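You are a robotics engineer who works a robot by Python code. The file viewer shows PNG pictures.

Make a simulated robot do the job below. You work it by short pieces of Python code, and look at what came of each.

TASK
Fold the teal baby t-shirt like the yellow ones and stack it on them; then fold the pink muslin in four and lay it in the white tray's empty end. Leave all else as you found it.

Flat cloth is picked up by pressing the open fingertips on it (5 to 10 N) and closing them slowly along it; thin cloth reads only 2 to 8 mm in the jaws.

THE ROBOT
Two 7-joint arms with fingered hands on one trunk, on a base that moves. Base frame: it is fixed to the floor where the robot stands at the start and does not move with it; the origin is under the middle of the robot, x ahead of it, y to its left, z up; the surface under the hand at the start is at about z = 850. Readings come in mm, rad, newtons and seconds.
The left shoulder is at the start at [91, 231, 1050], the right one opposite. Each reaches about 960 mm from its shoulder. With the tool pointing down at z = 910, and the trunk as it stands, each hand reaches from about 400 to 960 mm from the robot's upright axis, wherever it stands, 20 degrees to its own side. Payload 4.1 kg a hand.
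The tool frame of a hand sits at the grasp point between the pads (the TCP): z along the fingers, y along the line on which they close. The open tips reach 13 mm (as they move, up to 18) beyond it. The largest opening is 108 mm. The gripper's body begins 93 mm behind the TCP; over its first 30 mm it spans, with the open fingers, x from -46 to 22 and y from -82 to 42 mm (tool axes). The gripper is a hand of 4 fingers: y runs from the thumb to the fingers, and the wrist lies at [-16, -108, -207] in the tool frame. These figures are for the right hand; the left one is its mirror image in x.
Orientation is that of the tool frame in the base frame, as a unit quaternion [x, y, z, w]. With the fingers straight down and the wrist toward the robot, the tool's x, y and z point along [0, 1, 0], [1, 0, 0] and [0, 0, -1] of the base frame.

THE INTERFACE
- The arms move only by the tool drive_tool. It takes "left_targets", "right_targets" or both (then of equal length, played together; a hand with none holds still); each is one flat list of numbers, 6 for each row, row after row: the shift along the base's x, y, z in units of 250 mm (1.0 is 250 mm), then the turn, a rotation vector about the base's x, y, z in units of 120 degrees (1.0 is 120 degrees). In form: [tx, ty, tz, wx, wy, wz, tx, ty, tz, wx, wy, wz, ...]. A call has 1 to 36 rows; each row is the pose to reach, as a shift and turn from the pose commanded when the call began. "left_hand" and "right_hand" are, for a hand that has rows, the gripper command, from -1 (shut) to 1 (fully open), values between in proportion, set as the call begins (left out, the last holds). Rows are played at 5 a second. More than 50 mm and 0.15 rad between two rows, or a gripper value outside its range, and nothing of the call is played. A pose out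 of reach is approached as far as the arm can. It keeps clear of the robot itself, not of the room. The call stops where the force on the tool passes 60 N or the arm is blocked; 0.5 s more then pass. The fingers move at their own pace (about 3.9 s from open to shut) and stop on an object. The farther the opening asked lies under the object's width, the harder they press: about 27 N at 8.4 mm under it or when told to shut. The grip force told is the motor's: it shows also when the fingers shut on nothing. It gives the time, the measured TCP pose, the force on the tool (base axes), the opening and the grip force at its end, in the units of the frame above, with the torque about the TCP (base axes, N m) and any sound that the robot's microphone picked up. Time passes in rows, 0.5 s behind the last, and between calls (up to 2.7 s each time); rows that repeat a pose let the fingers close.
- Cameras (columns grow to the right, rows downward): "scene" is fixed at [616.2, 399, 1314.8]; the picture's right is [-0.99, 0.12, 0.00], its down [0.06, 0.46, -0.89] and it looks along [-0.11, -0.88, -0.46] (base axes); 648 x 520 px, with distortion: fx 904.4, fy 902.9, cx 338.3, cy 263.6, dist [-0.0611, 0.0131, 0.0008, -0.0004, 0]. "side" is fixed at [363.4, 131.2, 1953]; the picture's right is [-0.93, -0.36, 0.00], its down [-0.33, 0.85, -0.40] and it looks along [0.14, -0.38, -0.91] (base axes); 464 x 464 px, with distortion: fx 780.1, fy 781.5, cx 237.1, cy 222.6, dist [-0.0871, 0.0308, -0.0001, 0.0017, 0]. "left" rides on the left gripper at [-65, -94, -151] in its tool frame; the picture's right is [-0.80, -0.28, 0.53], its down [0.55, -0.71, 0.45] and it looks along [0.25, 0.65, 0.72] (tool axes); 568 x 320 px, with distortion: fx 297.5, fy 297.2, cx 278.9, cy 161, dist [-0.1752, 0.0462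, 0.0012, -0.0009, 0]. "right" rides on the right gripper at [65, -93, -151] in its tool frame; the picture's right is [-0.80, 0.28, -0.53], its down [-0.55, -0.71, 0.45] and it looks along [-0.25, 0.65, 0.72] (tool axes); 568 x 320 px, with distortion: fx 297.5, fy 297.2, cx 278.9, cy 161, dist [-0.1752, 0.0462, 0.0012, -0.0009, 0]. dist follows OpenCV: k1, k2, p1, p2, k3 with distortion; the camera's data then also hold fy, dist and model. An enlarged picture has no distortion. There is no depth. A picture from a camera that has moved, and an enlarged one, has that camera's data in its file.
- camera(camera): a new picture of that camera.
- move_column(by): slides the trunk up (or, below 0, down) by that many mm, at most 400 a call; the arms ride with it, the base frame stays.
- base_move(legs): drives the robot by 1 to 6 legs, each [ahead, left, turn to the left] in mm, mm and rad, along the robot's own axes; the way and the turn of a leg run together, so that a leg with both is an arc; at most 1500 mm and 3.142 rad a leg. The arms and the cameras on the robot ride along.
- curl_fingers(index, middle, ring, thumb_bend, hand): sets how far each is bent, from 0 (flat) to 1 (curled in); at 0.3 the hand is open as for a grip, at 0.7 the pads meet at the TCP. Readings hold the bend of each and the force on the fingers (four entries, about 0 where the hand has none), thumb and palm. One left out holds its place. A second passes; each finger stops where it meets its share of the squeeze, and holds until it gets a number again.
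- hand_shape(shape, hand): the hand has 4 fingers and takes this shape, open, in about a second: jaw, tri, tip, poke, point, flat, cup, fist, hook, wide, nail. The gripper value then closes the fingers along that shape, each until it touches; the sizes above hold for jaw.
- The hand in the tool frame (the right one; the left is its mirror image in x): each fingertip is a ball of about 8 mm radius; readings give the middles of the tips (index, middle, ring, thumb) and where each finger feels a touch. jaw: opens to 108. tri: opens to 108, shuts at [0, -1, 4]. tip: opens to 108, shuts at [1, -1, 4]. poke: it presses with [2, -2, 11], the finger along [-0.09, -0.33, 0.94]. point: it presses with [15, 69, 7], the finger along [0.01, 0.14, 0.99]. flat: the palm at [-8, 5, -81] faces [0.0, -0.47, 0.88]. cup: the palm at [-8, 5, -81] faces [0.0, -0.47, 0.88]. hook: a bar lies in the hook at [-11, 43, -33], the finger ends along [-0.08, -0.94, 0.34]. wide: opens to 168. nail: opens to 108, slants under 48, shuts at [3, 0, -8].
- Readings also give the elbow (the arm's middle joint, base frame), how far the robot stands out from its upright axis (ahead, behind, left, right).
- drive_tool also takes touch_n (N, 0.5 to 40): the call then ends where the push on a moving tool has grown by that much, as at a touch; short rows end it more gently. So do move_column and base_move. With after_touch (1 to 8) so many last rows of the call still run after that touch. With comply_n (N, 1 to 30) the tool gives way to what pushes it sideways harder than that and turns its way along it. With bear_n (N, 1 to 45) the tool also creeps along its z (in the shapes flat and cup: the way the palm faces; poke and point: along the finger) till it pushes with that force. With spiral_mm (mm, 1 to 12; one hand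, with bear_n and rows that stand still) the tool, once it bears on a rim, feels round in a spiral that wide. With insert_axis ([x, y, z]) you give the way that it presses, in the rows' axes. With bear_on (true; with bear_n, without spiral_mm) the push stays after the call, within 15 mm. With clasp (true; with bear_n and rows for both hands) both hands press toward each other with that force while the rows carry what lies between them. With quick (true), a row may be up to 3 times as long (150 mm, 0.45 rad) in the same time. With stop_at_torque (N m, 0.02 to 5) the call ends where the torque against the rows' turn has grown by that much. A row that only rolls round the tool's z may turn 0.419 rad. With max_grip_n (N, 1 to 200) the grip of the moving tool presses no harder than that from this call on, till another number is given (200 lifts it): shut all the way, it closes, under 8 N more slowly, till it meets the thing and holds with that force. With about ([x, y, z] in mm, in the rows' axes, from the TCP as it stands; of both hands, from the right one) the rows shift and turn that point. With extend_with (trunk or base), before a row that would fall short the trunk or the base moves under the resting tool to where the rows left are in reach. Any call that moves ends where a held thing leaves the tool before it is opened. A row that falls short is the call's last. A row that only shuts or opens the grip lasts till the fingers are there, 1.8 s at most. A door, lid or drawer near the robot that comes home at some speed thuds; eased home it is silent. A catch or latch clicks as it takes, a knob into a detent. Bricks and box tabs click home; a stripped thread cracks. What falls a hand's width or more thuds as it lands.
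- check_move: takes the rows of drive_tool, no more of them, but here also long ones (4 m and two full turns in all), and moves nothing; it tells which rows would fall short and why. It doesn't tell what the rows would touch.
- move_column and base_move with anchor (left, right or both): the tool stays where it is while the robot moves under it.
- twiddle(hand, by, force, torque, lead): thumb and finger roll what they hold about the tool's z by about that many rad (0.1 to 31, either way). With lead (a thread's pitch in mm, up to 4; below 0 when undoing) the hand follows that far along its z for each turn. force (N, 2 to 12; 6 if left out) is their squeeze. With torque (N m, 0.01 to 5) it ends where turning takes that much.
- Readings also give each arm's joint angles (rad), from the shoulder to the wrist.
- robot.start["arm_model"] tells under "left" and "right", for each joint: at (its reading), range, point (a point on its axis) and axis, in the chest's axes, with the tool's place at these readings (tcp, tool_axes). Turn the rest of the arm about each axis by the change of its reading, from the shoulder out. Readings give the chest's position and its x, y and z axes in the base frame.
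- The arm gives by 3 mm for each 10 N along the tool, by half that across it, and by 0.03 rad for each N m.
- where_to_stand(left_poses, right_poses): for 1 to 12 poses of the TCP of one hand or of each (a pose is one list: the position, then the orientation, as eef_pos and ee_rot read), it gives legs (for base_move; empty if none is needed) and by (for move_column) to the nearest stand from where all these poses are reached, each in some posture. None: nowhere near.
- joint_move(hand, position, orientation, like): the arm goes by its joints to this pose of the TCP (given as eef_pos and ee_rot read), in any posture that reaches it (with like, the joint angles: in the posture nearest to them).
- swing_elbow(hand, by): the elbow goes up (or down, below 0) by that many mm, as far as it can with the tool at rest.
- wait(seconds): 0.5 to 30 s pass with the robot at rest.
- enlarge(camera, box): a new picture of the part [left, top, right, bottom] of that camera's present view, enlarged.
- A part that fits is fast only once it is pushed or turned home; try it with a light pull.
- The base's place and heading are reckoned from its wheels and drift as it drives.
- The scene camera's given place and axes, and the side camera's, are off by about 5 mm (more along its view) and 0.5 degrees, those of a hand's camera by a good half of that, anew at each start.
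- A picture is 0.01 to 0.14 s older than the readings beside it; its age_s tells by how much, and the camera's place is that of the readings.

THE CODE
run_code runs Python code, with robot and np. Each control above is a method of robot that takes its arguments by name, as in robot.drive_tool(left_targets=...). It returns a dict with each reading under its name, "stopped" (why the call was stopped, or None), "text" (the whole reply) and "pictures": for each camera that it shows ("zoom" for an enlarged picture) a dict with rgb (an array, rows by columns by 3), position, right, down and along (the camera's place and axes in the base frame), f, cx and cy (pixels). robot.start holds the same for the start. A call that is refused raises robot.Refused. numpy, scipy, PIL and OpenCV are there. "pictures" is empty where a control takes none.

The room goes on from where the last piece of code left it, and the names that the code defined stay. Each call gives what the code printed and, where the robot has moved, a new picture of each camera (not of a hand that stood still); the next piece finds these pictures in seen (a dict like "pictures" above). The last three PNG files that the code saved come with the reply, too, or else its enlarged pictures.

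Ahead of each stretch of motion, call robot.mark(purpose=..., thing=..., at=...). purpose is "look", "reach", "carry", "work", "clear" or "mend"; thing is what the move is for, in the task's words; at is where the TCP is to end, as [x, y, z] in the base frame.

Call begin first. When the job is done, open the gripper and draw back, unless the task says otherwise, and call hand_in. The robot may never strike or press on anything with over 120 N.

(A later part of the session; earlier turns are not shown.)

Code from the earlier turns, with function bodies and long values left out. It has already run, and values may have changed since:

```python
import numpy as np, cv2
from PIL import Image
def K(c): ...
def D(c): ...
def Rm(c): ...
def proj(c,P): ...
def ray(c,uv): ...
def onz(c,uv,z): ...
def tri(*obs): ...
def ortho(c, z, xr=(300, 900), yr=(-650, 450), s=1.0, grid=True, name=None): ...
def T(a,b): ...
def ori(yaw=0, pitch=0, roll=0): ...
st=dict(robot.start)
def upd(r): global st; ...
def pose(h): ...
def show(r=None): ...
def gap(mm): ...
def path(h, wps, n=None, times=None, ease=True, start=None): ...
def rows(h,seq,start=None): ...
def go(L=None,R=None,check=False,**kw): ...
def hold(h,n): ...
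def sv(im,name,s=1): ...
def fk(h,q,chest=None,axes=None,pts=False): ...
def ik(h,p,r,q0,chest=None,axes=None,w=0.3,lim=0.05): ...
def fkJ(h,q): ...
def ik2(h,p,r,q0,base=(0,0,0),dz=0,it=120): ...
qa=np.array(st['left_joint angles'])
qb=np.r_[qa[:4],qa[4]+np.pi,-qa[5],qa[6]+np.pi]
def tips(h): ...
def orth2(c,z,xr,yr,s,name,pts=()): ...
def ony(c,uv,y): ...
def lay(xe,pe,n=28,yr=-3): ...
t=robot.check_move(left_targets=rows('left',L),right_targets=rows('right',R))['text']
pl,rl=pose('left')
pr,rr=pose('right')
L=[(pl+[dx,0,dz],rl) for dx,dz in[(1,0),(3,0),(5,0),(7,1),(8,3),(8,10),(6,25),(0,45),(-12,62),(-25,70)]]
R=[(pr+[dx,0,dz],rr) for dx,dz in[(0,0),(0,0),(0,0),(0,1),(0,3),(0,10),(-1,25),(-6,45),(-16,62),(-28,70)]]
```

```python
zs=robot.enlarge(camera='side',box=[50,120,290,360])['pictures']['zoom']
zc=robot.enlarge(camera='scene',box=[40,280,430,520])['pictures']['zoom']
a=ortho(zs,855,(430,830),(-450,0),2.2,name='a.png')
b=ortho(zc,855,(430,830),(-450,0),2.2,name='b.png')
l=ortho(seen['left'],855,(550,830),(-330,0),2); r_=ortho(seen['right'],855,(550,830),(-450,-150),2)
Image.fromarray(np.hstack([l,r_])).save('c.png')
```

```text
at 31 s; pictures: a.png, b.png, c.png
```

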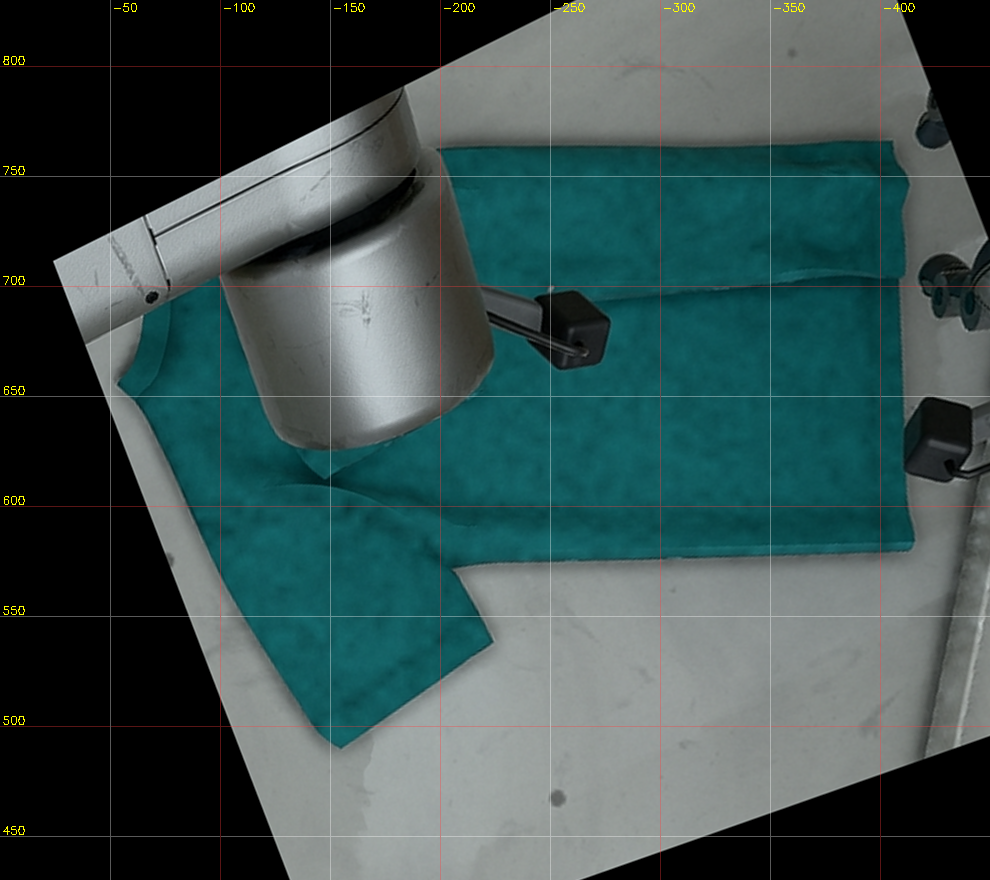

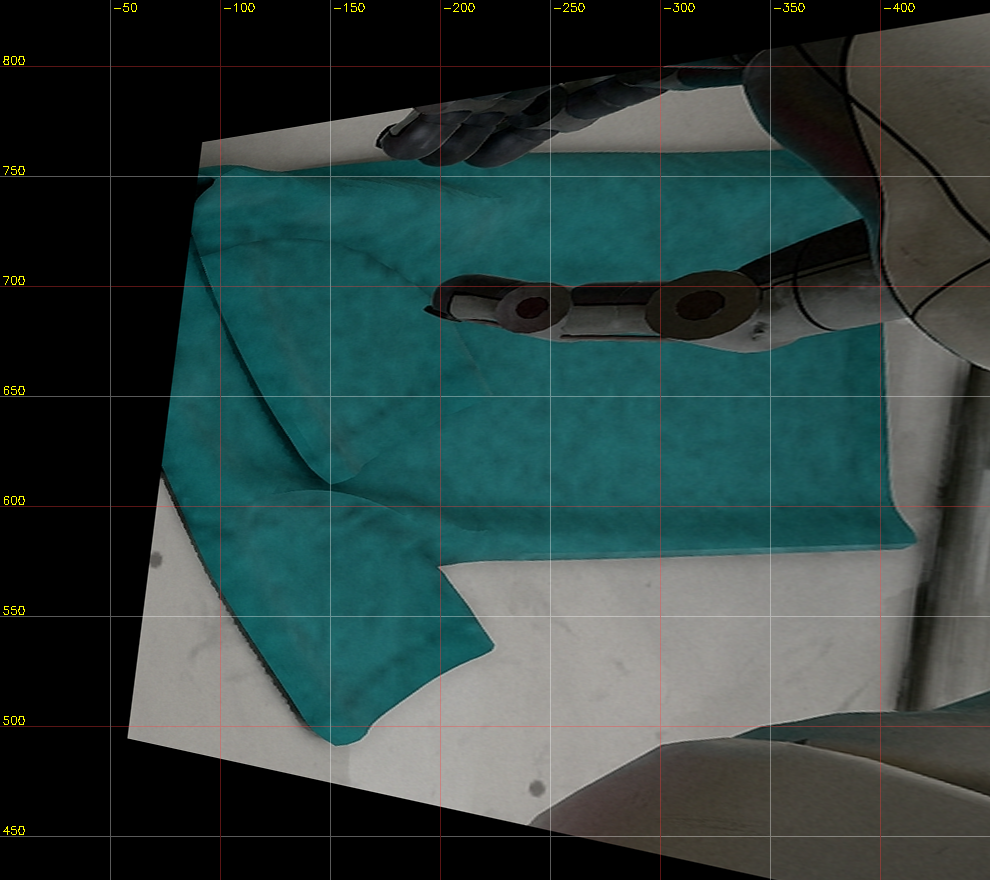

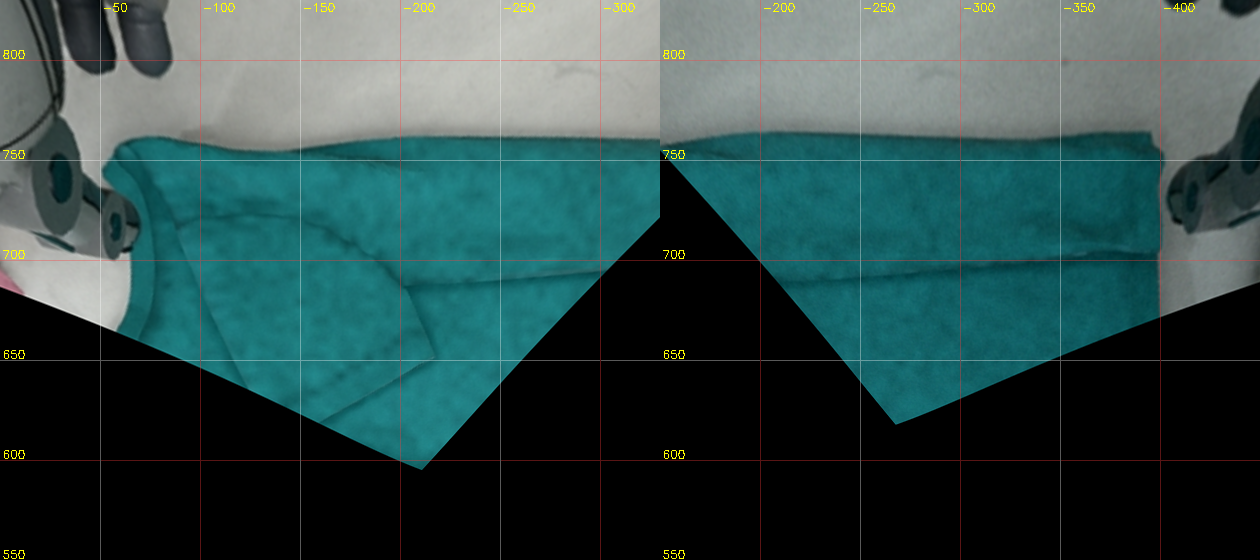

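```python
robot.enlarge(camera='scene',box=[210,280,320,380])
robot.enlarge(camera='scene',box=[220,380,430,520])
robot.enlarge(camera='side',box=[170,140,260,230])
```

```text
at 31 s; pictures: 051_zoom.png, 052_zoom.png, 053_zoom.png
```

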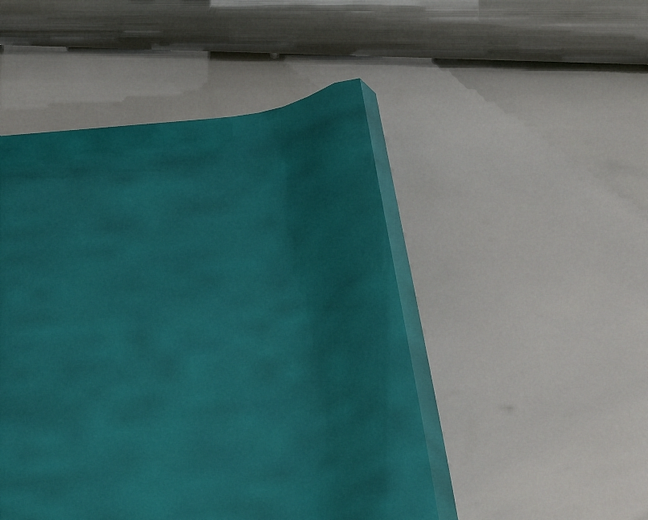

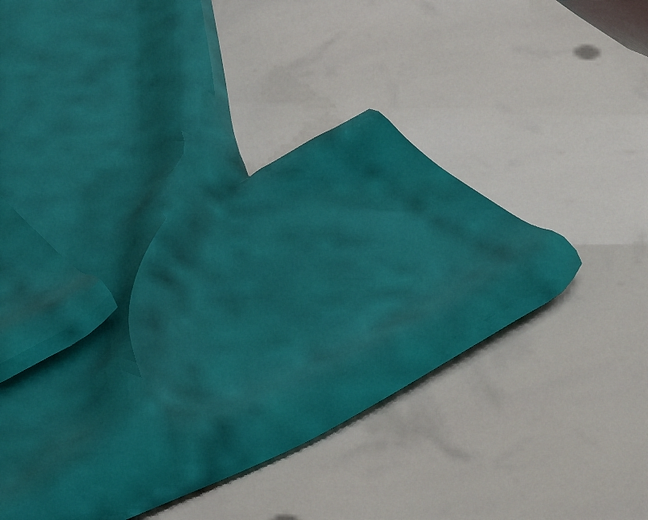

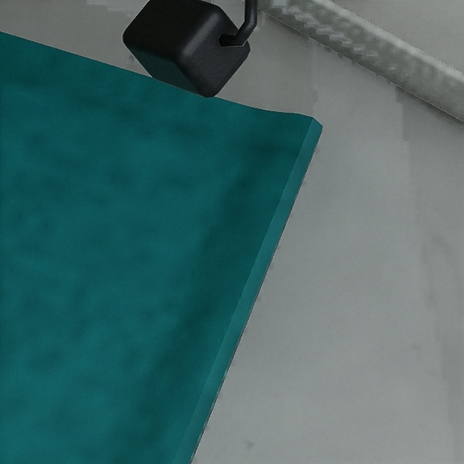

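```python
qr=np.array(st['right_joint angles']); print(qr)
seq=[('hover',(589,-380,895),ori(-5)),('pin',(600,-380,864),ori(-5)),('over',(655,-380,878),ori(-5,-30)),('sweep',(700,-380,878),ori(-5,-25)),('mid',(650,-250,980),ori(-45)),
('collar',(692,-105,866),ori(-90)),('apex',(692,-230,1000),ori(-90)),('end',(692,-365,880),ori(-90,-20)),('foldend',(692,-255,866),ori(-90)),('up',(692,-300,1080),ori(-80)),('stackfar',(800,-615,1060),ori(-11,15)),('stacknear',(650,-586,900),ori(-11,15))]
for nm,qq in(('cur',qa),('flip',qb)):
    print(nm); q=qq
    for name,p,r in seq:
        q,e,mg=ik2('right',p,r,q,it=100); print('  ',name,np.round(q,2),round(e,1),round(mg,2),np.round(fk('right',q,pts=True)[3]))
        if name=='hover':
            for u in np.linspace(0,1,9):
                qi=qr+(q-qr)*u; pp=fk('right',qi,pts=True); print('        ',np.round(pp[-1]),np.round(pp[5]),np.round(pp[3]))
```

```text
[-0.981  2.45   0.829  1.464 -1.419  0.51  -2.512]
cur
   hover [ 1.34  1.61 -1.22  1.87 -1.77  1.05 -2.37] 0.0 0.63 [ 219. -586. 1129.]
         [ 702. -378.  950.] [ 552. -387. 1129.] [ 256. -498. 1229.]
         [ 667. -463.  998.] [ 512. -440. 1171.] [ 199. -518. 1251.]
         [ 625. -530. 1018.] [ 470. -487. 1189.] [ 148. -540. 1249.]
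         [ 588. -570. 1010.] [ 438. -522. 1183.] [ 112. -563. 1227.]
         [ 567. -577.  980.] [ 423. -537. 1160.] [  96. -584. 1193.]
         [ 564. -553.  944.] [ 427. -530. 1132.] [ 103. -599. 1158.]
         [ 573. -504.  913.] [ 445. -499. 1109.] [ 131. -606. 1130.]
         [ 584. -441.  896.] [ 467. -448. 1098.] [ 173. -602. 1119.]
         [ 591. -379.  892.] [ 482. -386. 1100.] [ 219. -586. 1129.]
   pin [ 1.33  1.57 -1.29  1.85 -1.82  0.99 -2.34] 0.0 0.66 [ 232. -583. 1121.]
   over [ 1.48  1.2  -1.42  1.14 -1.4   1.44 -2.81] 0.0 0.19 [ 354. -508. 1110.]
   sweep [ 1.48  1.13 -1.39  1.02 -1.44  1.38 -2.86] 0.0 0.14 [ 373. -490. 1103.]
   mid [ 2.03  1.09 -1.79  1.61 -1.68  1.48 -1.5 ] 0.0 0.52 [ 355. -433. 1246.]
   collar [ 1.94  0.43 -2.05  0.97 -1.28  1.68 -0.86] 0.0 0.32 [ 454. -215. 1179.]
   apex [ 2.12  0.72 -2.11  1.05 -1.3   1.75 -1.1 ] 0.0 0.26 [ 407. -303. 1260.]
   end [ 1.77  1.1  -1.86  1.15 -1.38  1.49 -1.24] 0.0 0.51 [ 378. -460. 1169.]
   foldend [ 1.89  0.75 -2.02  1.17 -1.46  1.62 -0.93] 0.0 0.38 [ 435. -337. 1189.]
   up [ 2.2   0.88 -2.08  1.05 -1.42  1.74 -1.41] 0.0 0.27 [ 369. -353. 1290.]
   stackfar [ 1.49  1.23 -1.07  0.52 -1.51  0.98 -3.  ] 111.1 0.0 [ 344. -513. 1126.]
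   stacknear [ 1.04  1.73 -1.15  1.48 -1.61  0.58 -2.79] 0.0 0.22 [ 167. -603. 1117.]
flip
   hover [ 1.16  1.62 -1.13  2.25  1.11 -1.11  1.17] 0.0 0.26 [ 210. -594. 1108.]
         [ 702. -378.  950.] [ 552. -387. 1129.] [ 256. -498. 1229.]
         [ 696. -356. 1048.] [ 511. -419. 1177.] [ 202. -518. 1249.]
         [ 689. -379. 1154.] [ 472. -452. 1205.] [ 153. -540. 1247.]
         [ 673. -450. 1228.] [ 442. -482. 1212.] [ 117. -563. 1226.]
         [ 656. -537. 1232.] [ 426. -503. 1201.] [  99. -583. 1194.]
         [ 648. -587. 1163.] [ 428. -508. 1177.] [ 102. -599. 1158.]
         [ 647. -566. 1058.] [ 445. -490. 1148.] [ 125. -607. 1127.]
         [ 634. -483.  960.] [ 467. -448. 1121.] [ 164. -606. 1109.]
         [ 591. -379.  892.] [ 482. -386. 1100.] [ 210. -594. 1108.]
   pin [ 1.08  1.57 -1.12  2.22  1.02 -1.09  1.19] 0.0 0.29 [ 221. -593. 1088.]
   over [ 1.54  1.24 -1.45  1.58  1.71 -1.39  0.73] 0.0 0.61 [ 343. -513. 1126.]
   sweep [ 1.58  1.18 -1.52  1.46  1.69 -1.3   0.69] 0.0 0.71 [ 362. -494. 1129.]
   mid [ 2.03  1.12 -1.83  2.02  1.41 -1.5   2.03] 0.0 0.5 [ 348. -444. 1244.]
   collar [ 2.04  0.41 -2.09  1.38  1.98 -1.56  2.65] 0.0 0.35 [ 440. -198. 1212.]
   apex [ 2.19  0.72 -2.11  1.47  1.93 -1.67  2.43] 0.0 0.34 [ 394. -296. 1282.]
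   end [ 1.82  1.12 -1.87  1.58  1.74 -1.45  2.29] 0.0 0.55 [ 369. -462. 1184.]
   foldend [ 1.95  0.76 -2.06  1.6   1.74 -1.56  2.6 ] 0.0 0.4 [ 427. -334. 1209.]
   up [ 2.25  0.9  -2.08  1.49  1.81 -1.69  2.13] 0.0 0.31 [ 356. -354. 1304.]
   stackfar [ 1.71  1.33 -1.61  1.04  1.64 -0.8   0.33] 0.0 0.96 [ 315. -521. 1169.]
   stacknear [ 1.31  1.77 -1.58  1.86  0.92 -0.53  1.1 ] 0.0 0.65 [ 159. -601. 1134.]
at 31 s; pictures: none, as the robot has not moved
```

```python
robot.mark(purpose='reach',thing='teal baby t-shirt',at=[589,-381,920])
r=upd(robot.joint_move(hand='right',position=[589,-381,922],orientation=list(ori(-5).as_quat()),like=[1.34,1.61,-1.22,1.87,-1.77,1.05,-2.37])); show(r)
if r['stopped'] is None:
    robot.mark(purpose='reach',thing='teal baby t-shirt',at=[532,-166,890])
    L=path('left',[((570,-150,925),ori(8)),((532,-166,890),ori(10))],n=9)
    R=path('right',[((586,-381,892),ori(-5))],n=9)
    r=go(L,R,left_hand=gap(34),right_hand=gap(34))
```

```text
stopped: None t 35.7
left [708.3, -96.4, 946.4] F [0.0, 0.8, -0.1] gap 40.2 grip 0.1 ff [0.0, 0.0, 0.1, 0.1, 0.1, 0.1] q [ 1.84  0.45 -1.37  1.14 -1.84  1.33 -2.01]
right [589.4, -380.8, 921.7] F [-1.3, -1.2, -1.4] gap 41.4 grip 0.0 ff [0.0, 0.0, 0.0, 0.1, 0.0, 0.0] q [ 1.34  1.62 -1.14  1.87 -1.73  1.12 -2.4 ]
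stopped: None t 37.9
left [531.4, -165.9, 890.3] F [0.5, 0.7, 0.5] gap 35.7 grip 0.1 ff [0.0, 0.0, 0.0, 0.1, 0.0, 0.0] q [ 1.93  0.29 -1.42  1.52 -1.86  1.57 -1.33]
right [585.8, -381.1, 892.3] F [0.3, 2.1, -0.5] gap 36.3 grip 0.1 ff [0.1, 0.1, 0.1, 0.1, 0.1, 0.0] q [ 1.3   1.62 -1.17  1.9  -1.78  1.06 -2.36]
at 38 s; pictures: scene, right, left, side
```

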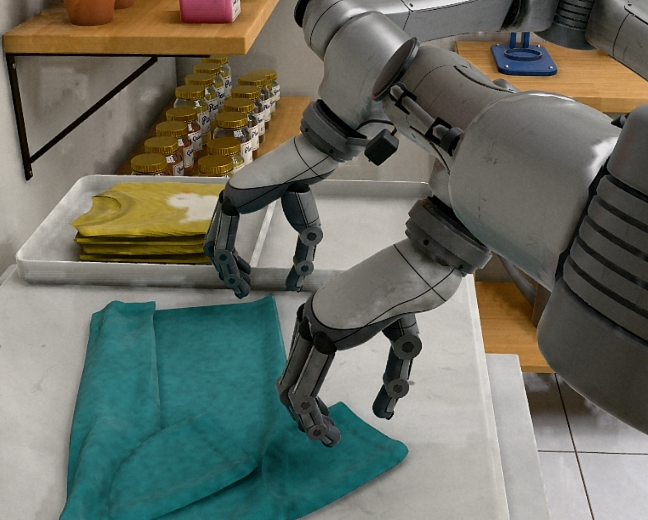

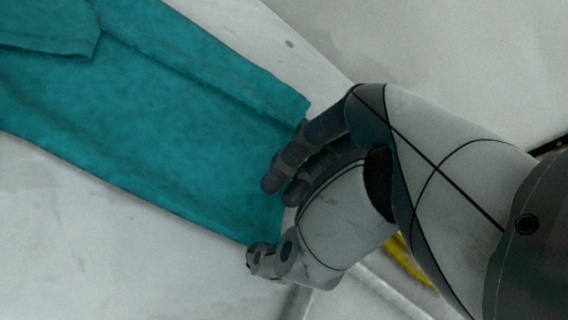

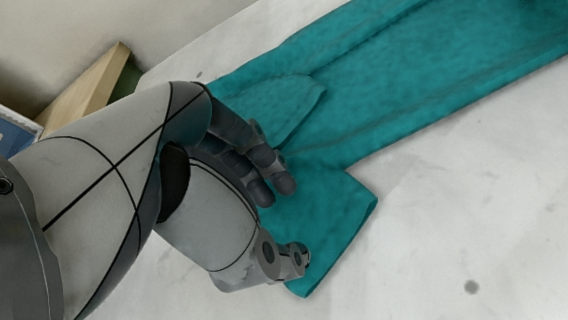

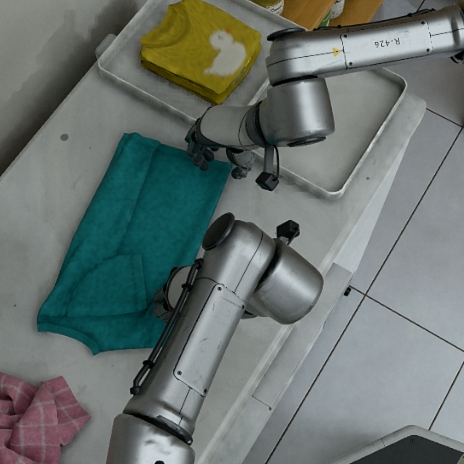

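```python
P=np.r_[tips('left'),tips('right')]; print(np.round(P))
a=orth2(seen['left'],854,(440,790),(-300,-30),2,None,P); b=orth2(seen['right'],856,(440,790),(-450,-180),2,None,P)
Image.fromarray(np.hstack([a,b])).save('a.png')
zs=robot.enlarge(camera='side',box=[20,120,260,360])['pictures']['zoom']
ortho(zs,855,(430,830),(-450,0),2.2,name='b.png')
zc=robot.enlarge(camera='scene',box=[70,270,200,370])['pictures']['zoom']; sv(zc['rgb'],'c.png')
```

```text
[[ 557. -171.  886.]
 [ 555. -152.  886.]
 [ 551. -135.  890.]
 [ 506. -168.  888.]
 [ 611. -375.  888.]
 [ 610. -394.  888.]
 [ 608. -410.  893.]
 [ 561. -382.  889.]]
at 38 s; pictures: a.png, b.png, c.png
```

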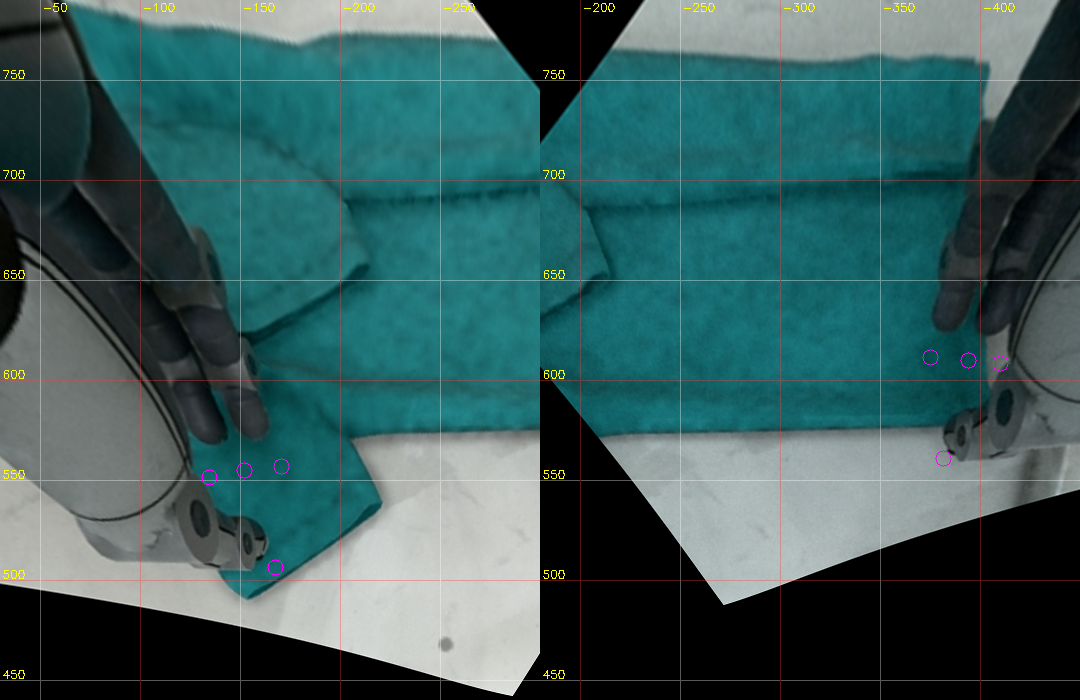

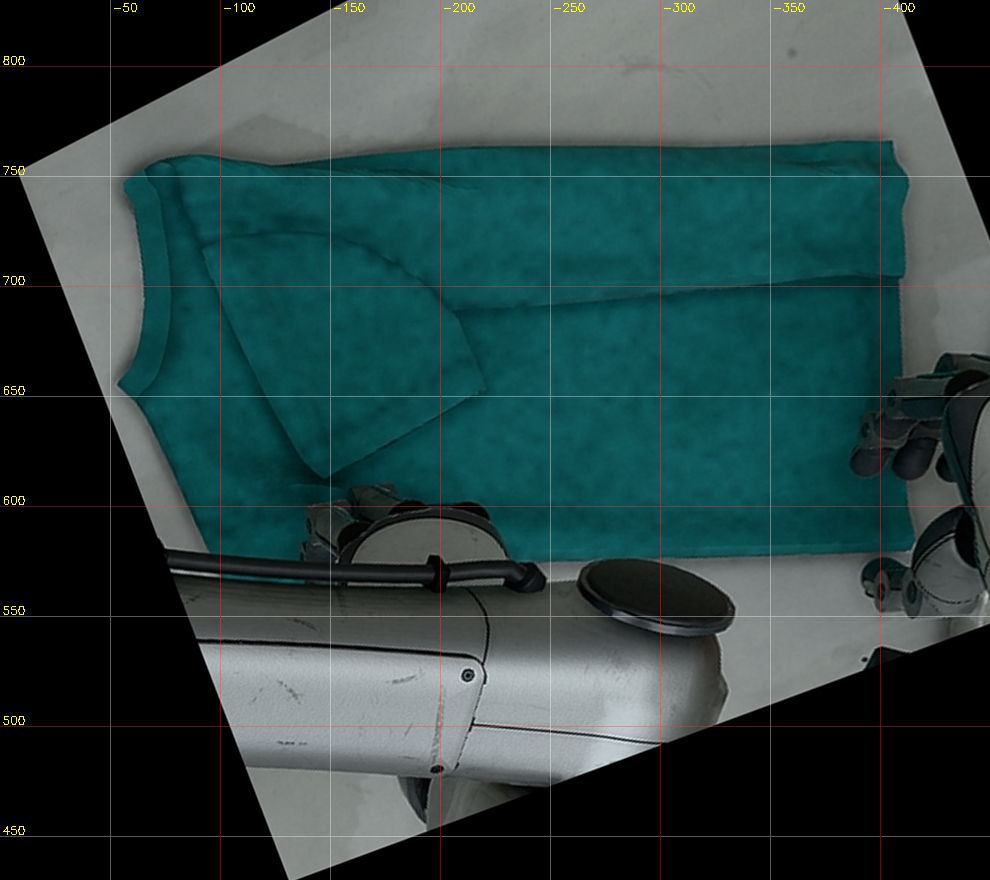

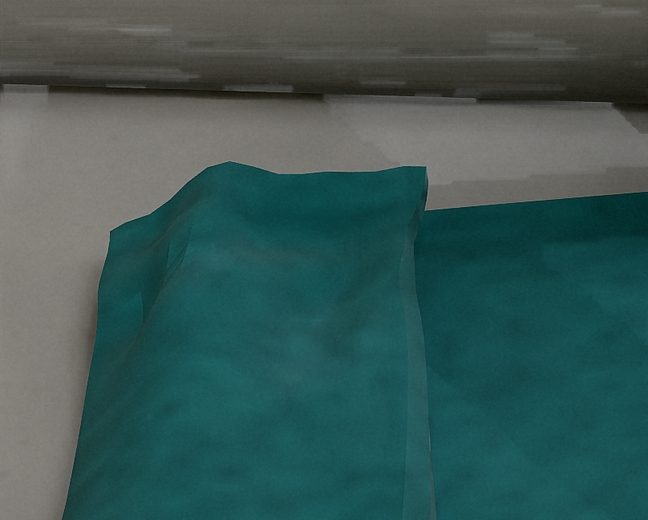

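```python
robot.mark(purpose='reach',thing='teal baby t-shirt',at=[532,-166,864])
L=[(np.array(p),ori(10)) for p in[(532,-166,882)]+[(532,-166,876)]*6]
R=[(np.array(p),ori(-5)) for p in[(586.5,-380,884)]+[(587,-380,876)]*6]
r=go(L,R,bear_n=7)
robot.mark(purpose='work',thing='teal baby t-shirt',at=[547,-163,864])
pl,rl=pose('left'); pr,rr=pose('right')
u=[1/6,2/6,3/6,4/6,5/6,1,1,1]
r=go([(pl+np.array([14,2.5,0])*k,rl) for k in u],[(pr+np.array([14,-1,0])*k,rr) for k in u],bear_n=7,left_hand=-1,right_hand=-1)
print(st['left_fingertips'],st['right_fingertips'])
robot.enlarge(camera='scene',box=[190,230,330,350])
robot.enlarge(camera='right',box=[170,130,350,300])
robot.enlarge(camera='left',box=[220,150,400,310])
```

```text
stopped: None t 39.8
left [532.0, -166.1, 864.0] F [-0.3, 1.8, 10.2] gap 33.6 grip 0.0 ff [0.0, 0.0, 0.0, 0.0, 0.0, 0.0] q [ 1.9   0.27 -1.45  1.53 -1.89  1.54 -1.3 ]
right [587.2, -380.2, 862.8] F [2.9, -1.5, 8.6] gap 34.2 grip 0.0 ff [0.0, 0.0, 0.0, 0.0, 0.0, 0.0] q [ 1.25  1.61 -1.18  1.91 -1.85  1.02 -2.31]
stopped: None t 41.9
left [545.5, -163.4, 864.2] F [0.0, 0.2, 4.7] gap 0.0 grip 27.1 ff [0.1, 0.0, 0.0, 0.1, 0.0, 0.0] q [ 1.89  0.28 -1.45  1.5  -1.9   1.53 -1.34]
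right [600.6, -381.6, 863.0] F [-3.4, -2.1, 8.3] gap 0.0 grip 27.2 ff [0.0, 0.1, 0.0, 0.1, 7.8, 0.0] q [ 1.26  1.57 -1.18  1.86 -1.83  1.03 -2.35]
[[-11.0, 3.1, 5.1], [10.2, 3.8, 4.7], [27.7, -0.2, 0.8], [-0.9, -7.6, 3.3]] [[9.5, 1.4, 4.3], [-9.7, 2.4, 4.0], [-26.8, 0.3, 0.0], [0.9, -10.9, 4.5]]
at 42 s; pictures: scene, right, left, side, 061_zoom.png, 062_zoom.png, 063_zoom.png
```

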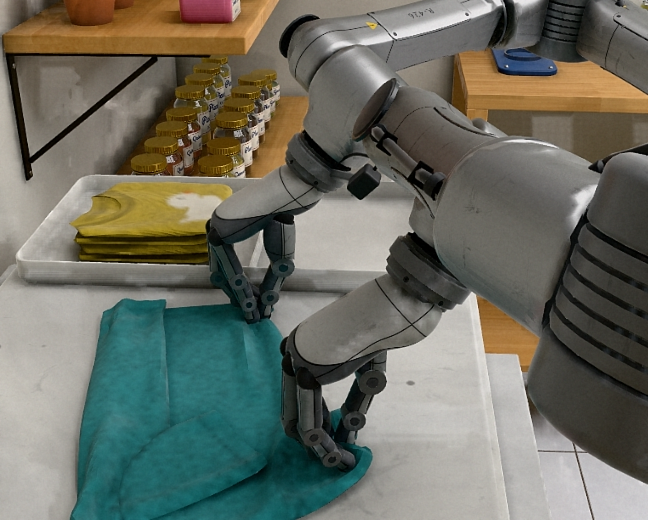

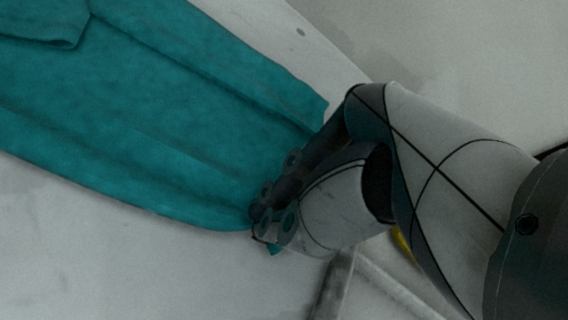

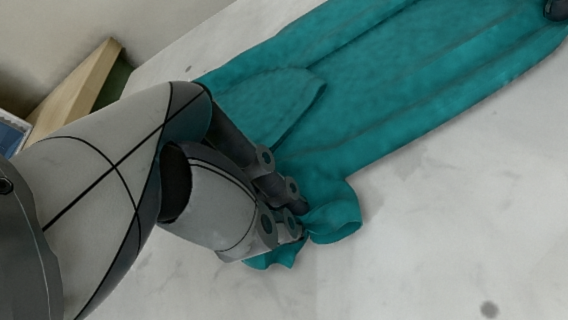

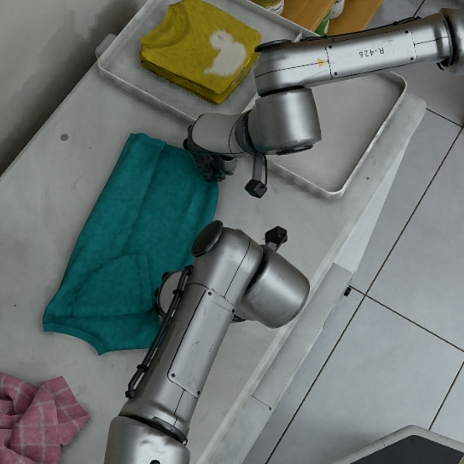

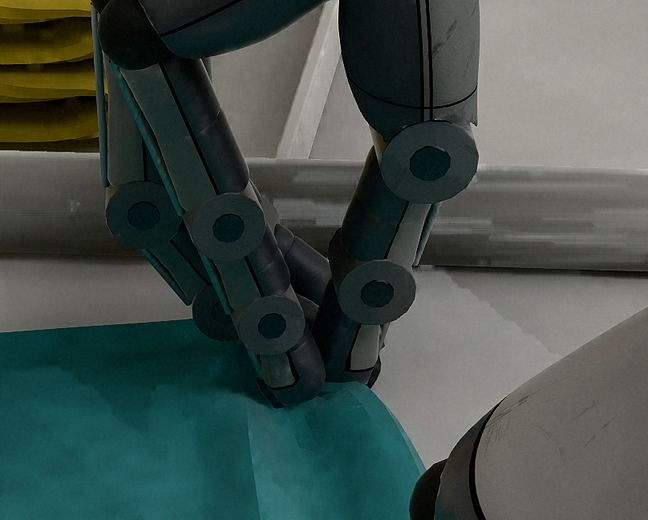

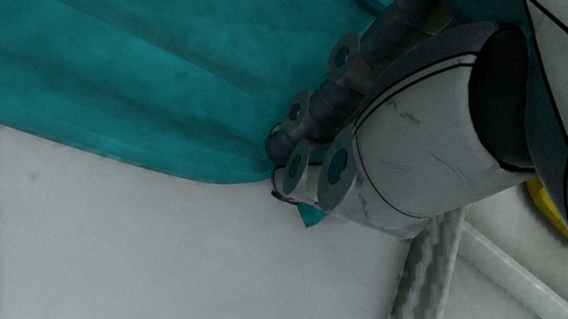

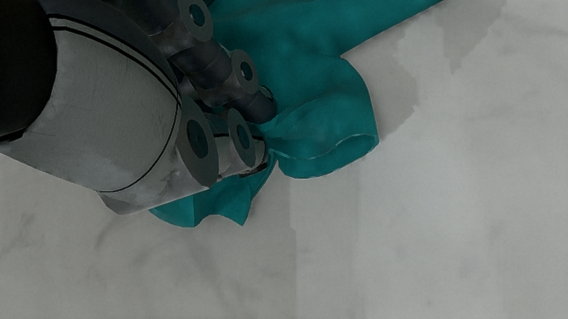

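```python
robot.mark(purpose='work',thing='teal baby t-shirt',at=[686,-160,884])
T=[3,6,9,12,15]
L=path('left',[((560,-163,900),ori(9,0)),((590,-162,926),ori(6,-5)),((628,-161,932),ori(2,-12)),((664,-160,914),ori(-2,-19)),((686,-160,885),ori(-4,-24))],n=15,times=T)
R=path('right',[((604,-382,878),ori(-5,-2)),((612,-382,889),ori(-5,-10)),((623,-382,892),ori(-5,-18)),((634,-382,887),ori(-5,-27)),((642,-382,877),ori(-5,-33))],n=15,times=T)
t=robot.check_move(left_targets=rows('left',L),right_targets=rows('right',R))['text']; print(t)
if t.startswith('every row'): r=go(L,R)
```

```text
every row is in reach
left fingertips at the last pose, as now bent (base frame): [[687.0, -170.0, 876.0], [689.0, -150.0, 877.0], [688.0, -133.0, 882.0], [679.0, -160.0, 882.0]]
right fingertips at the last pose, as now bent (base frame): [[642.0, -373.0, 867.0], [639.0, -393.0, 869.0], [640.0, -408.0, 872.0], [634.0, -380.0, 872.0]]
stopped: None t 45.8
left [687.0, -160.4, 881.8] F [1.9, 1.4, -1.2] gap 0.0 grip 27.3 ff [0.1, 0.0, 0.0, 0.0, 0.0, 0.0] q [ 1.78  0.11 -1.31  0.52 -1.59  1.47 -2.44]
right [641.9, -381.6, 872.1] F [0.6, 1.8, -1.8] gap 0.0 grip 27.6 ff [0.0, 0.1, 0.0, 0.0, 0.1, 0.0] q [ 1.39  1.21 -1.24  1.18 -1.48  1.56 -2.79]
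at 46 s; pictures: scene, right, left, side
```

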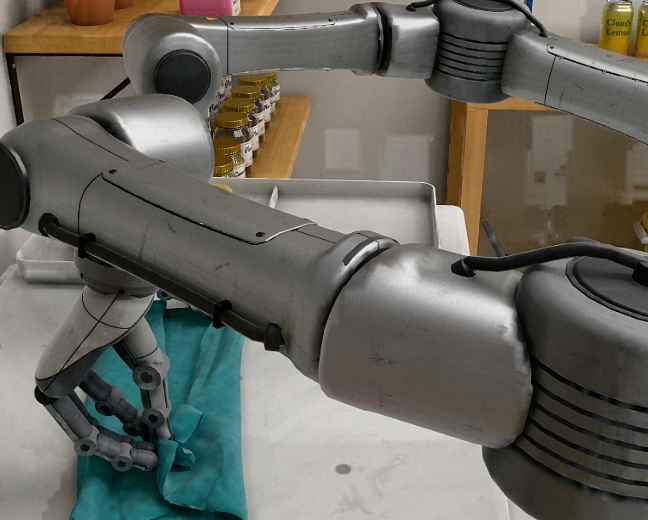

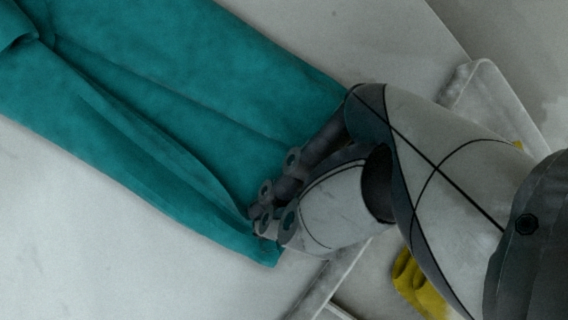

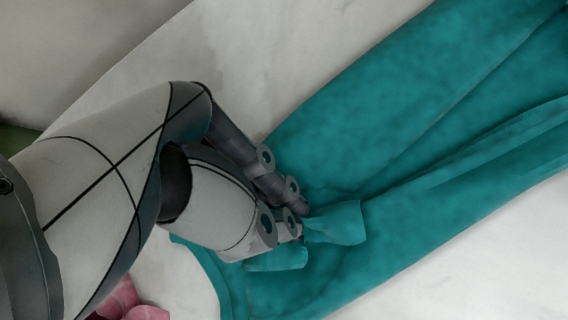

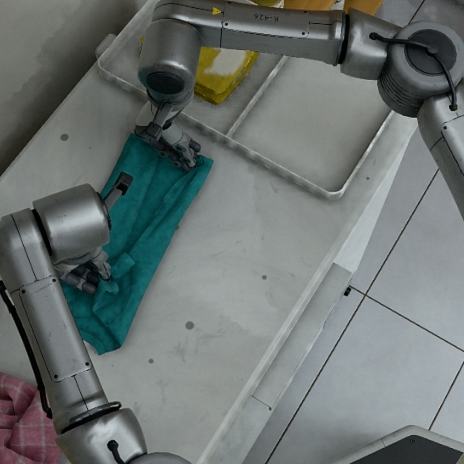

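```python
zs=robot.enlarge(camera='side',box=[20,120,260,360])['pictures']['zoom']
ortho(zs,857,(550,830),(-450,0),2.2,name='b.png')
a=orth2(seen['left'],857,(560,800),(-300,-30),2,None,P); b=orth2(seen['right'],857,(560,800),(-450,-180),2,None,P)
Image.fromarray(np.hstack([a,b])).save('a.png')
zc=robot.enlarge(camera='right',box=[60,60,330,290])['pictures']['zoom']; sv(zc['rgb'],'c.png',1.5)
```

```text
at 46 s; pictures: b.png, a.png, c.png
```

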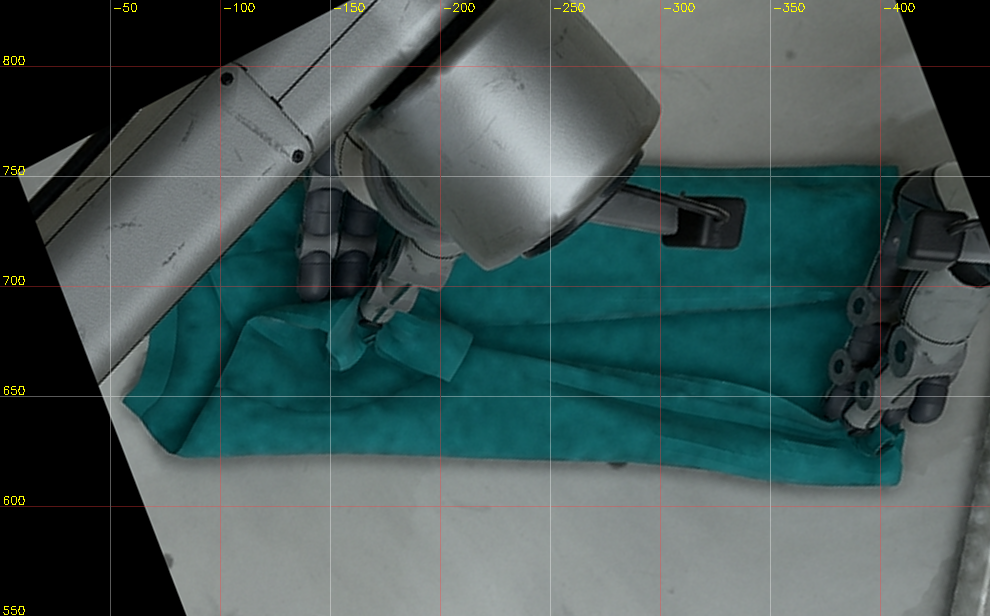

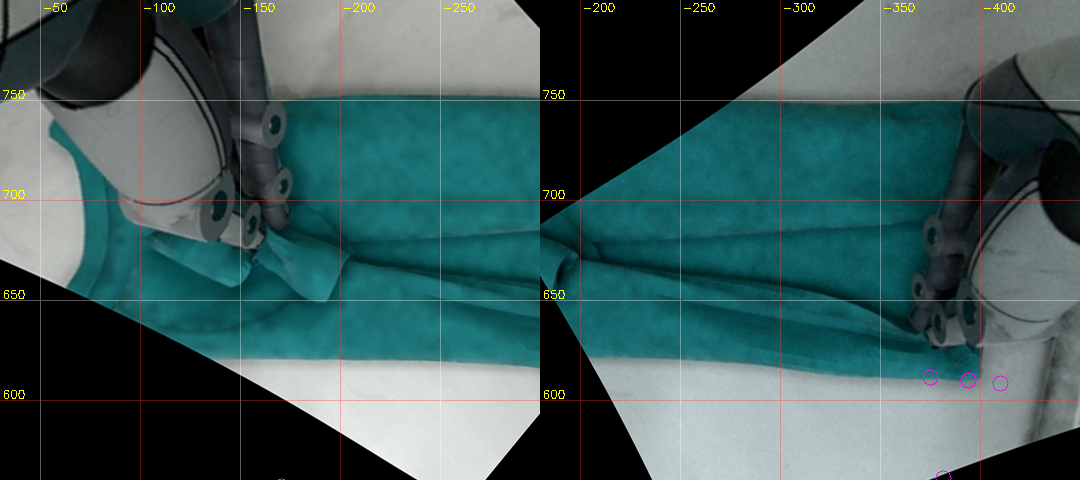

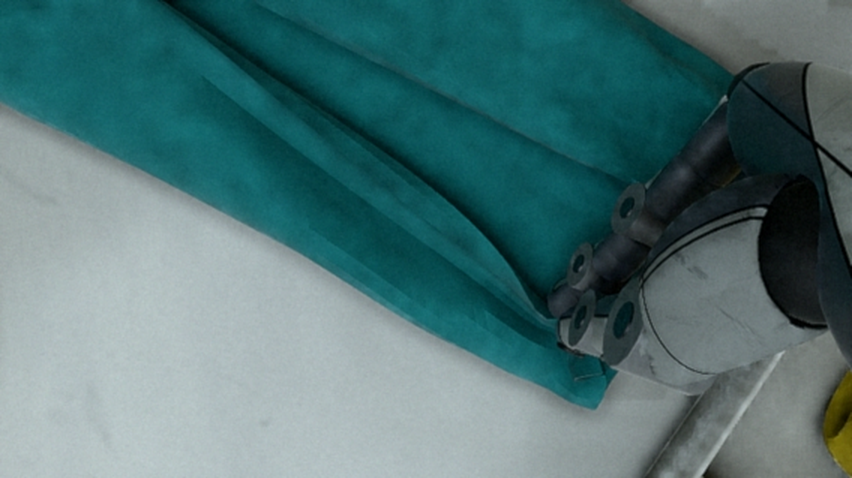

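```python
robot.mark(purpose='work',thing='teal baby t-shirt',at=[654,-382,873])
L=path('left',[((680,-160,880),ori(-4,-24))],n=3); R=path('right',[((655,-382,873),ori(-5,-31))],n=3)
r=go(L,R)
robot.mark(purpose='clear',thing='teal baby t-shirt',at=[700,-382,930])
T=[3,6,9,12,15]
L=path('left',[((687,-160,882),ori(-4,-20)),((706,-159,880),ori(-4,-10)),((730,-158,879),ori(-4,-2)),((738,-150,900),ori(-4,3)),((725,-120,945),ori(-4,5))],n=15,times=T,ease=False)
R=path('right',[((661,-382,875),ori(-5,-25)),((676,-382,874),ori(-5,-14)),((694,-382,874),ori(-5,-4)),((702,-378,897),ori(-10,0)),((700,-360,945),ori(-22,0))],n=15,times=T,ease=False)
r=go(L,R,left_hand=gap(17),right_hand=gap(17))
```

```text
stopped: None t 47.6
left [680.5, -160.3, 880.5] F [1.0, 0.4, -1.0] gap 0.0 grip 26.9 ff [0.1, 0.0, 0.0, 0.1, 0.0, 0.0] q [ 1.77  0.13 -1.31  0.57 -1.58  1.48 -2.42]
right [655.3, -382.1, 872.7] F [-0.2, 1.1, -2.7] gap 0.0 grip 27.1 ff [0.1, 0.0, 0.0, 0.1, 0.1, 0.0] q [ 1.4   1.2  -1.24  1.15 -1.49  1.53 -2.8 ]
stopped: None t 51.3
left [724.5, -119.4, 945.0] F [0.3, -0.6, -1.2] gap 17.7 grip 0.2 ff [0.0, 0.0, 0.0, 0.0, 0.0, 0.1] q [ 1.87  0.41 -1.43  1.12 -1.88  1.22 -2.02]
right [699.6, -359.5, 945.2] F [-1.1, -1.0, -1.8] gap 17.1 grip 0.1 ff [0.0, 0.0, 0.0, 0.0, 0.0, 0.1] q [ 1.49  1.31 -1.19  1.52 -1.9   1.34 -2.17]
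at 51 s; pictures: scene, right, left, side
```

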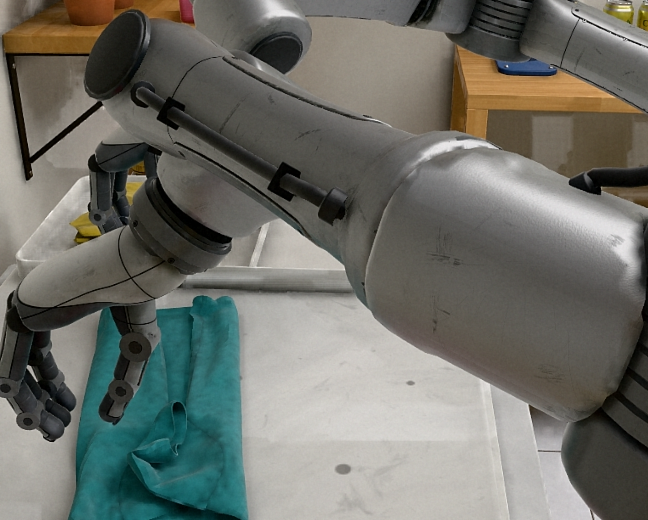

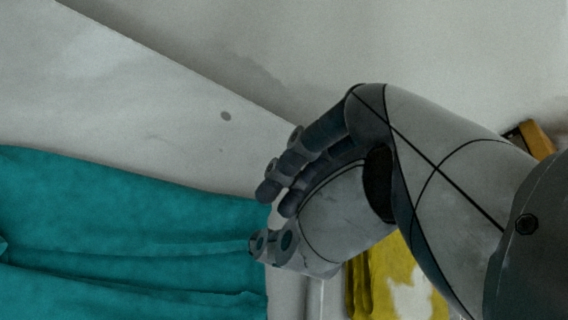

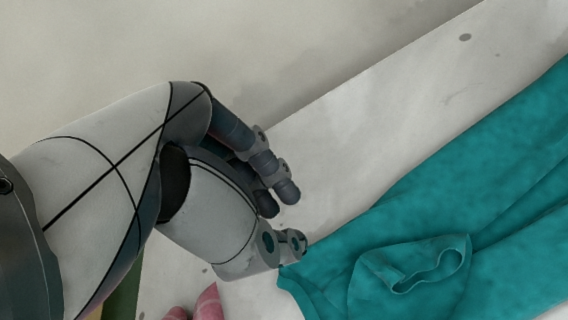

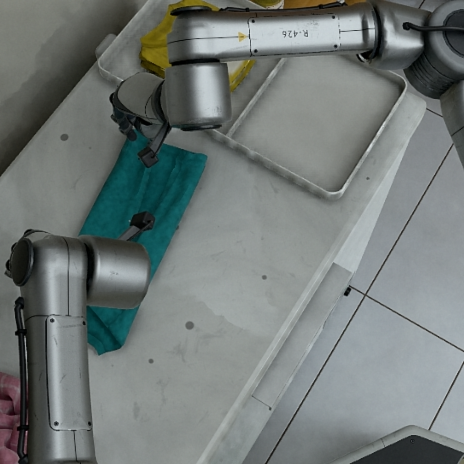

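```python
robot.enlarge(camera='scene',box=[60,370,270,520])
robot.enlarge(camera='scene',box=[130,270,260,370])
robot.enlarge(camera='left',box=[270,170,520,320])
```

```text
at 51 s; pictures: 073_zoom.png, 074_zoom.png, 075_zoom.png
```

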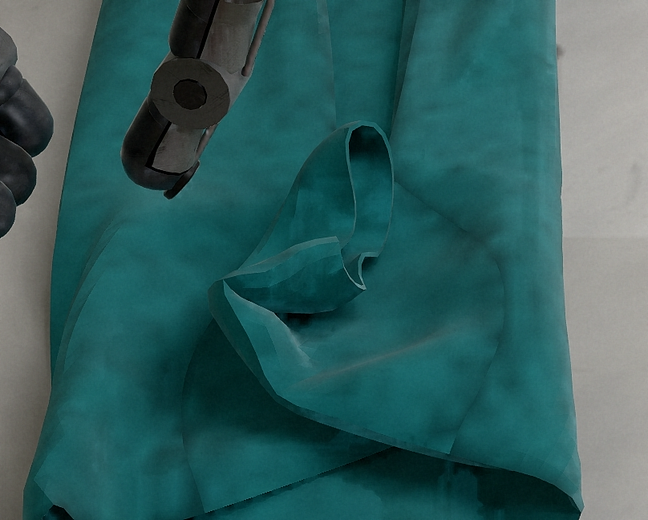

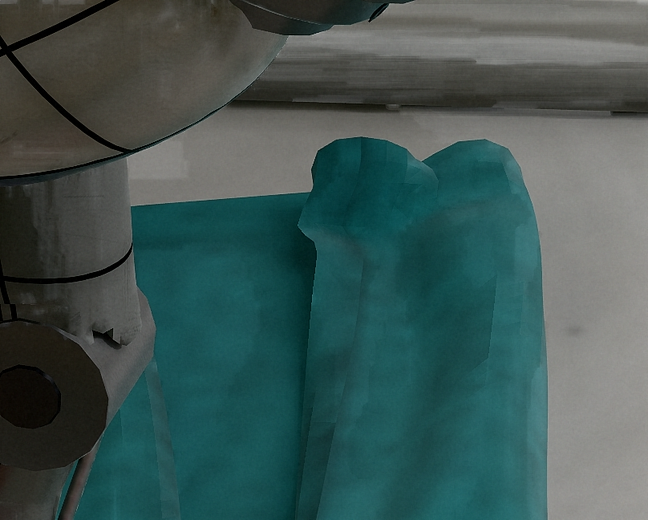

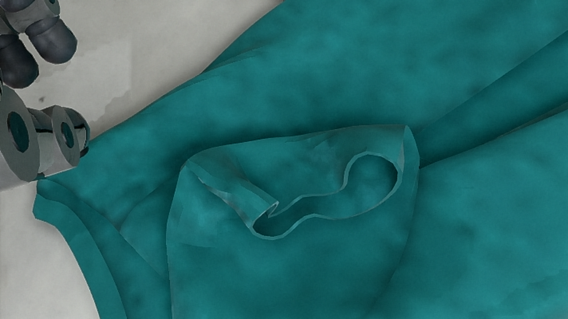

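```python
za=robot.enlarge(camera='scene',box=[60,370,270,520])['pictures']['zoom']
zb=robot.enlarge(camera='left',box=[270,170,520,320])['pictures']['zoom']
for n,a,b in[('fold tip',(213,286),(188,158)),('cuff low end',(362,123),(398,160)),('cuff tip',(365,290),(277,205)),('cuff2',(378,257),(258,236)),('underarm2',(395,180),(420,165))]:
    p,e=tri((za,a),(zb,b)); print(n,np.round(p),np.round(e,1))
ortho(zb,866,(620,790),(-260,-40),4,name='a.png');
```

```text
fold tip [ 705. -141.  883.] [0.5 0.5]
cuff low end [ 670. -199.  885.] [1.3 1.3]
cuff tip [ 675. -157.  867.] [5.1 5.1]
cuff2 [ 668. -148.  883.] [2.5 2.5]
underarm2 [ 667. -205.  863.] [2.8 2.8]
at 51 s; pictures: a.png
```

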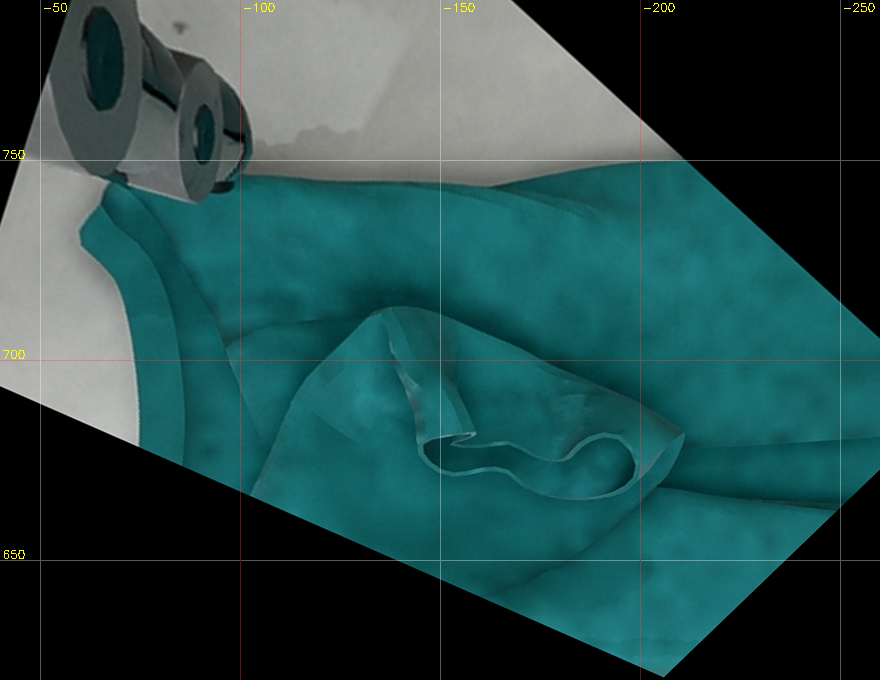

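```python
T=[3,6,8,11,14,16,19]
L=path('left',[((690,-148,935),ori(-6,8)),((674,-166,900),ori(-8,10)),((680,-169,883),ori(-8,10)),((725,-177,882),ori(-8,10)),((768,-185,882),ori(-8,10)),((778,-180,905),ori(-8,10)),((745,-130,950),ori(-4,8))],n=19,times=T,ease=False)
t=robot.check_move(left_targets=rows('left',L))['text']; print(t)
if t.startswith('every row'):
    robot.mark(purpose='work',thing='teal baby t-shirt',at=[745,-130,950])
    r=go(L,None,left_hand=gap(50))
    robot.enlarge(camera='left',box=[240,140,568,320])
    robot.enlarge(camera='scene',box=[40,280,300,520])
```

```text
every row is in reach
left fingertips at the last pose, as now bent (base frame): [[760.0, -139.0, 948.0], [762.0, -121.0, 948.0], [762.0, -104.0, 952.0], [728.0, -129.0, 945.0]]
stopped: None t 55.5
left [744.7, -130.0, 949.8] F [-0.2, -0.6, 0.8] gap 49.5 grip 0.1 ff [0.0, 0.0, 0.0, 0.0, 0.1, 0.1] q [ 1.87  0.38 -1.42  1.05 -1.93  1.19 -2.04]
right [700.0, -359.7, 945.5] F [-1.6, -0.5, -1.9] gap 17.1 grip 0.0 ff [0.0, 0.0, 0.1, 0.0, 0.0, 0.0] q [ 1.49  1.31 -1.19  1.52 -1.9   1.34 -2.17]
at 55 s; pictures: scene, left, side, 080_zoom.png, 081_zoom.png
```

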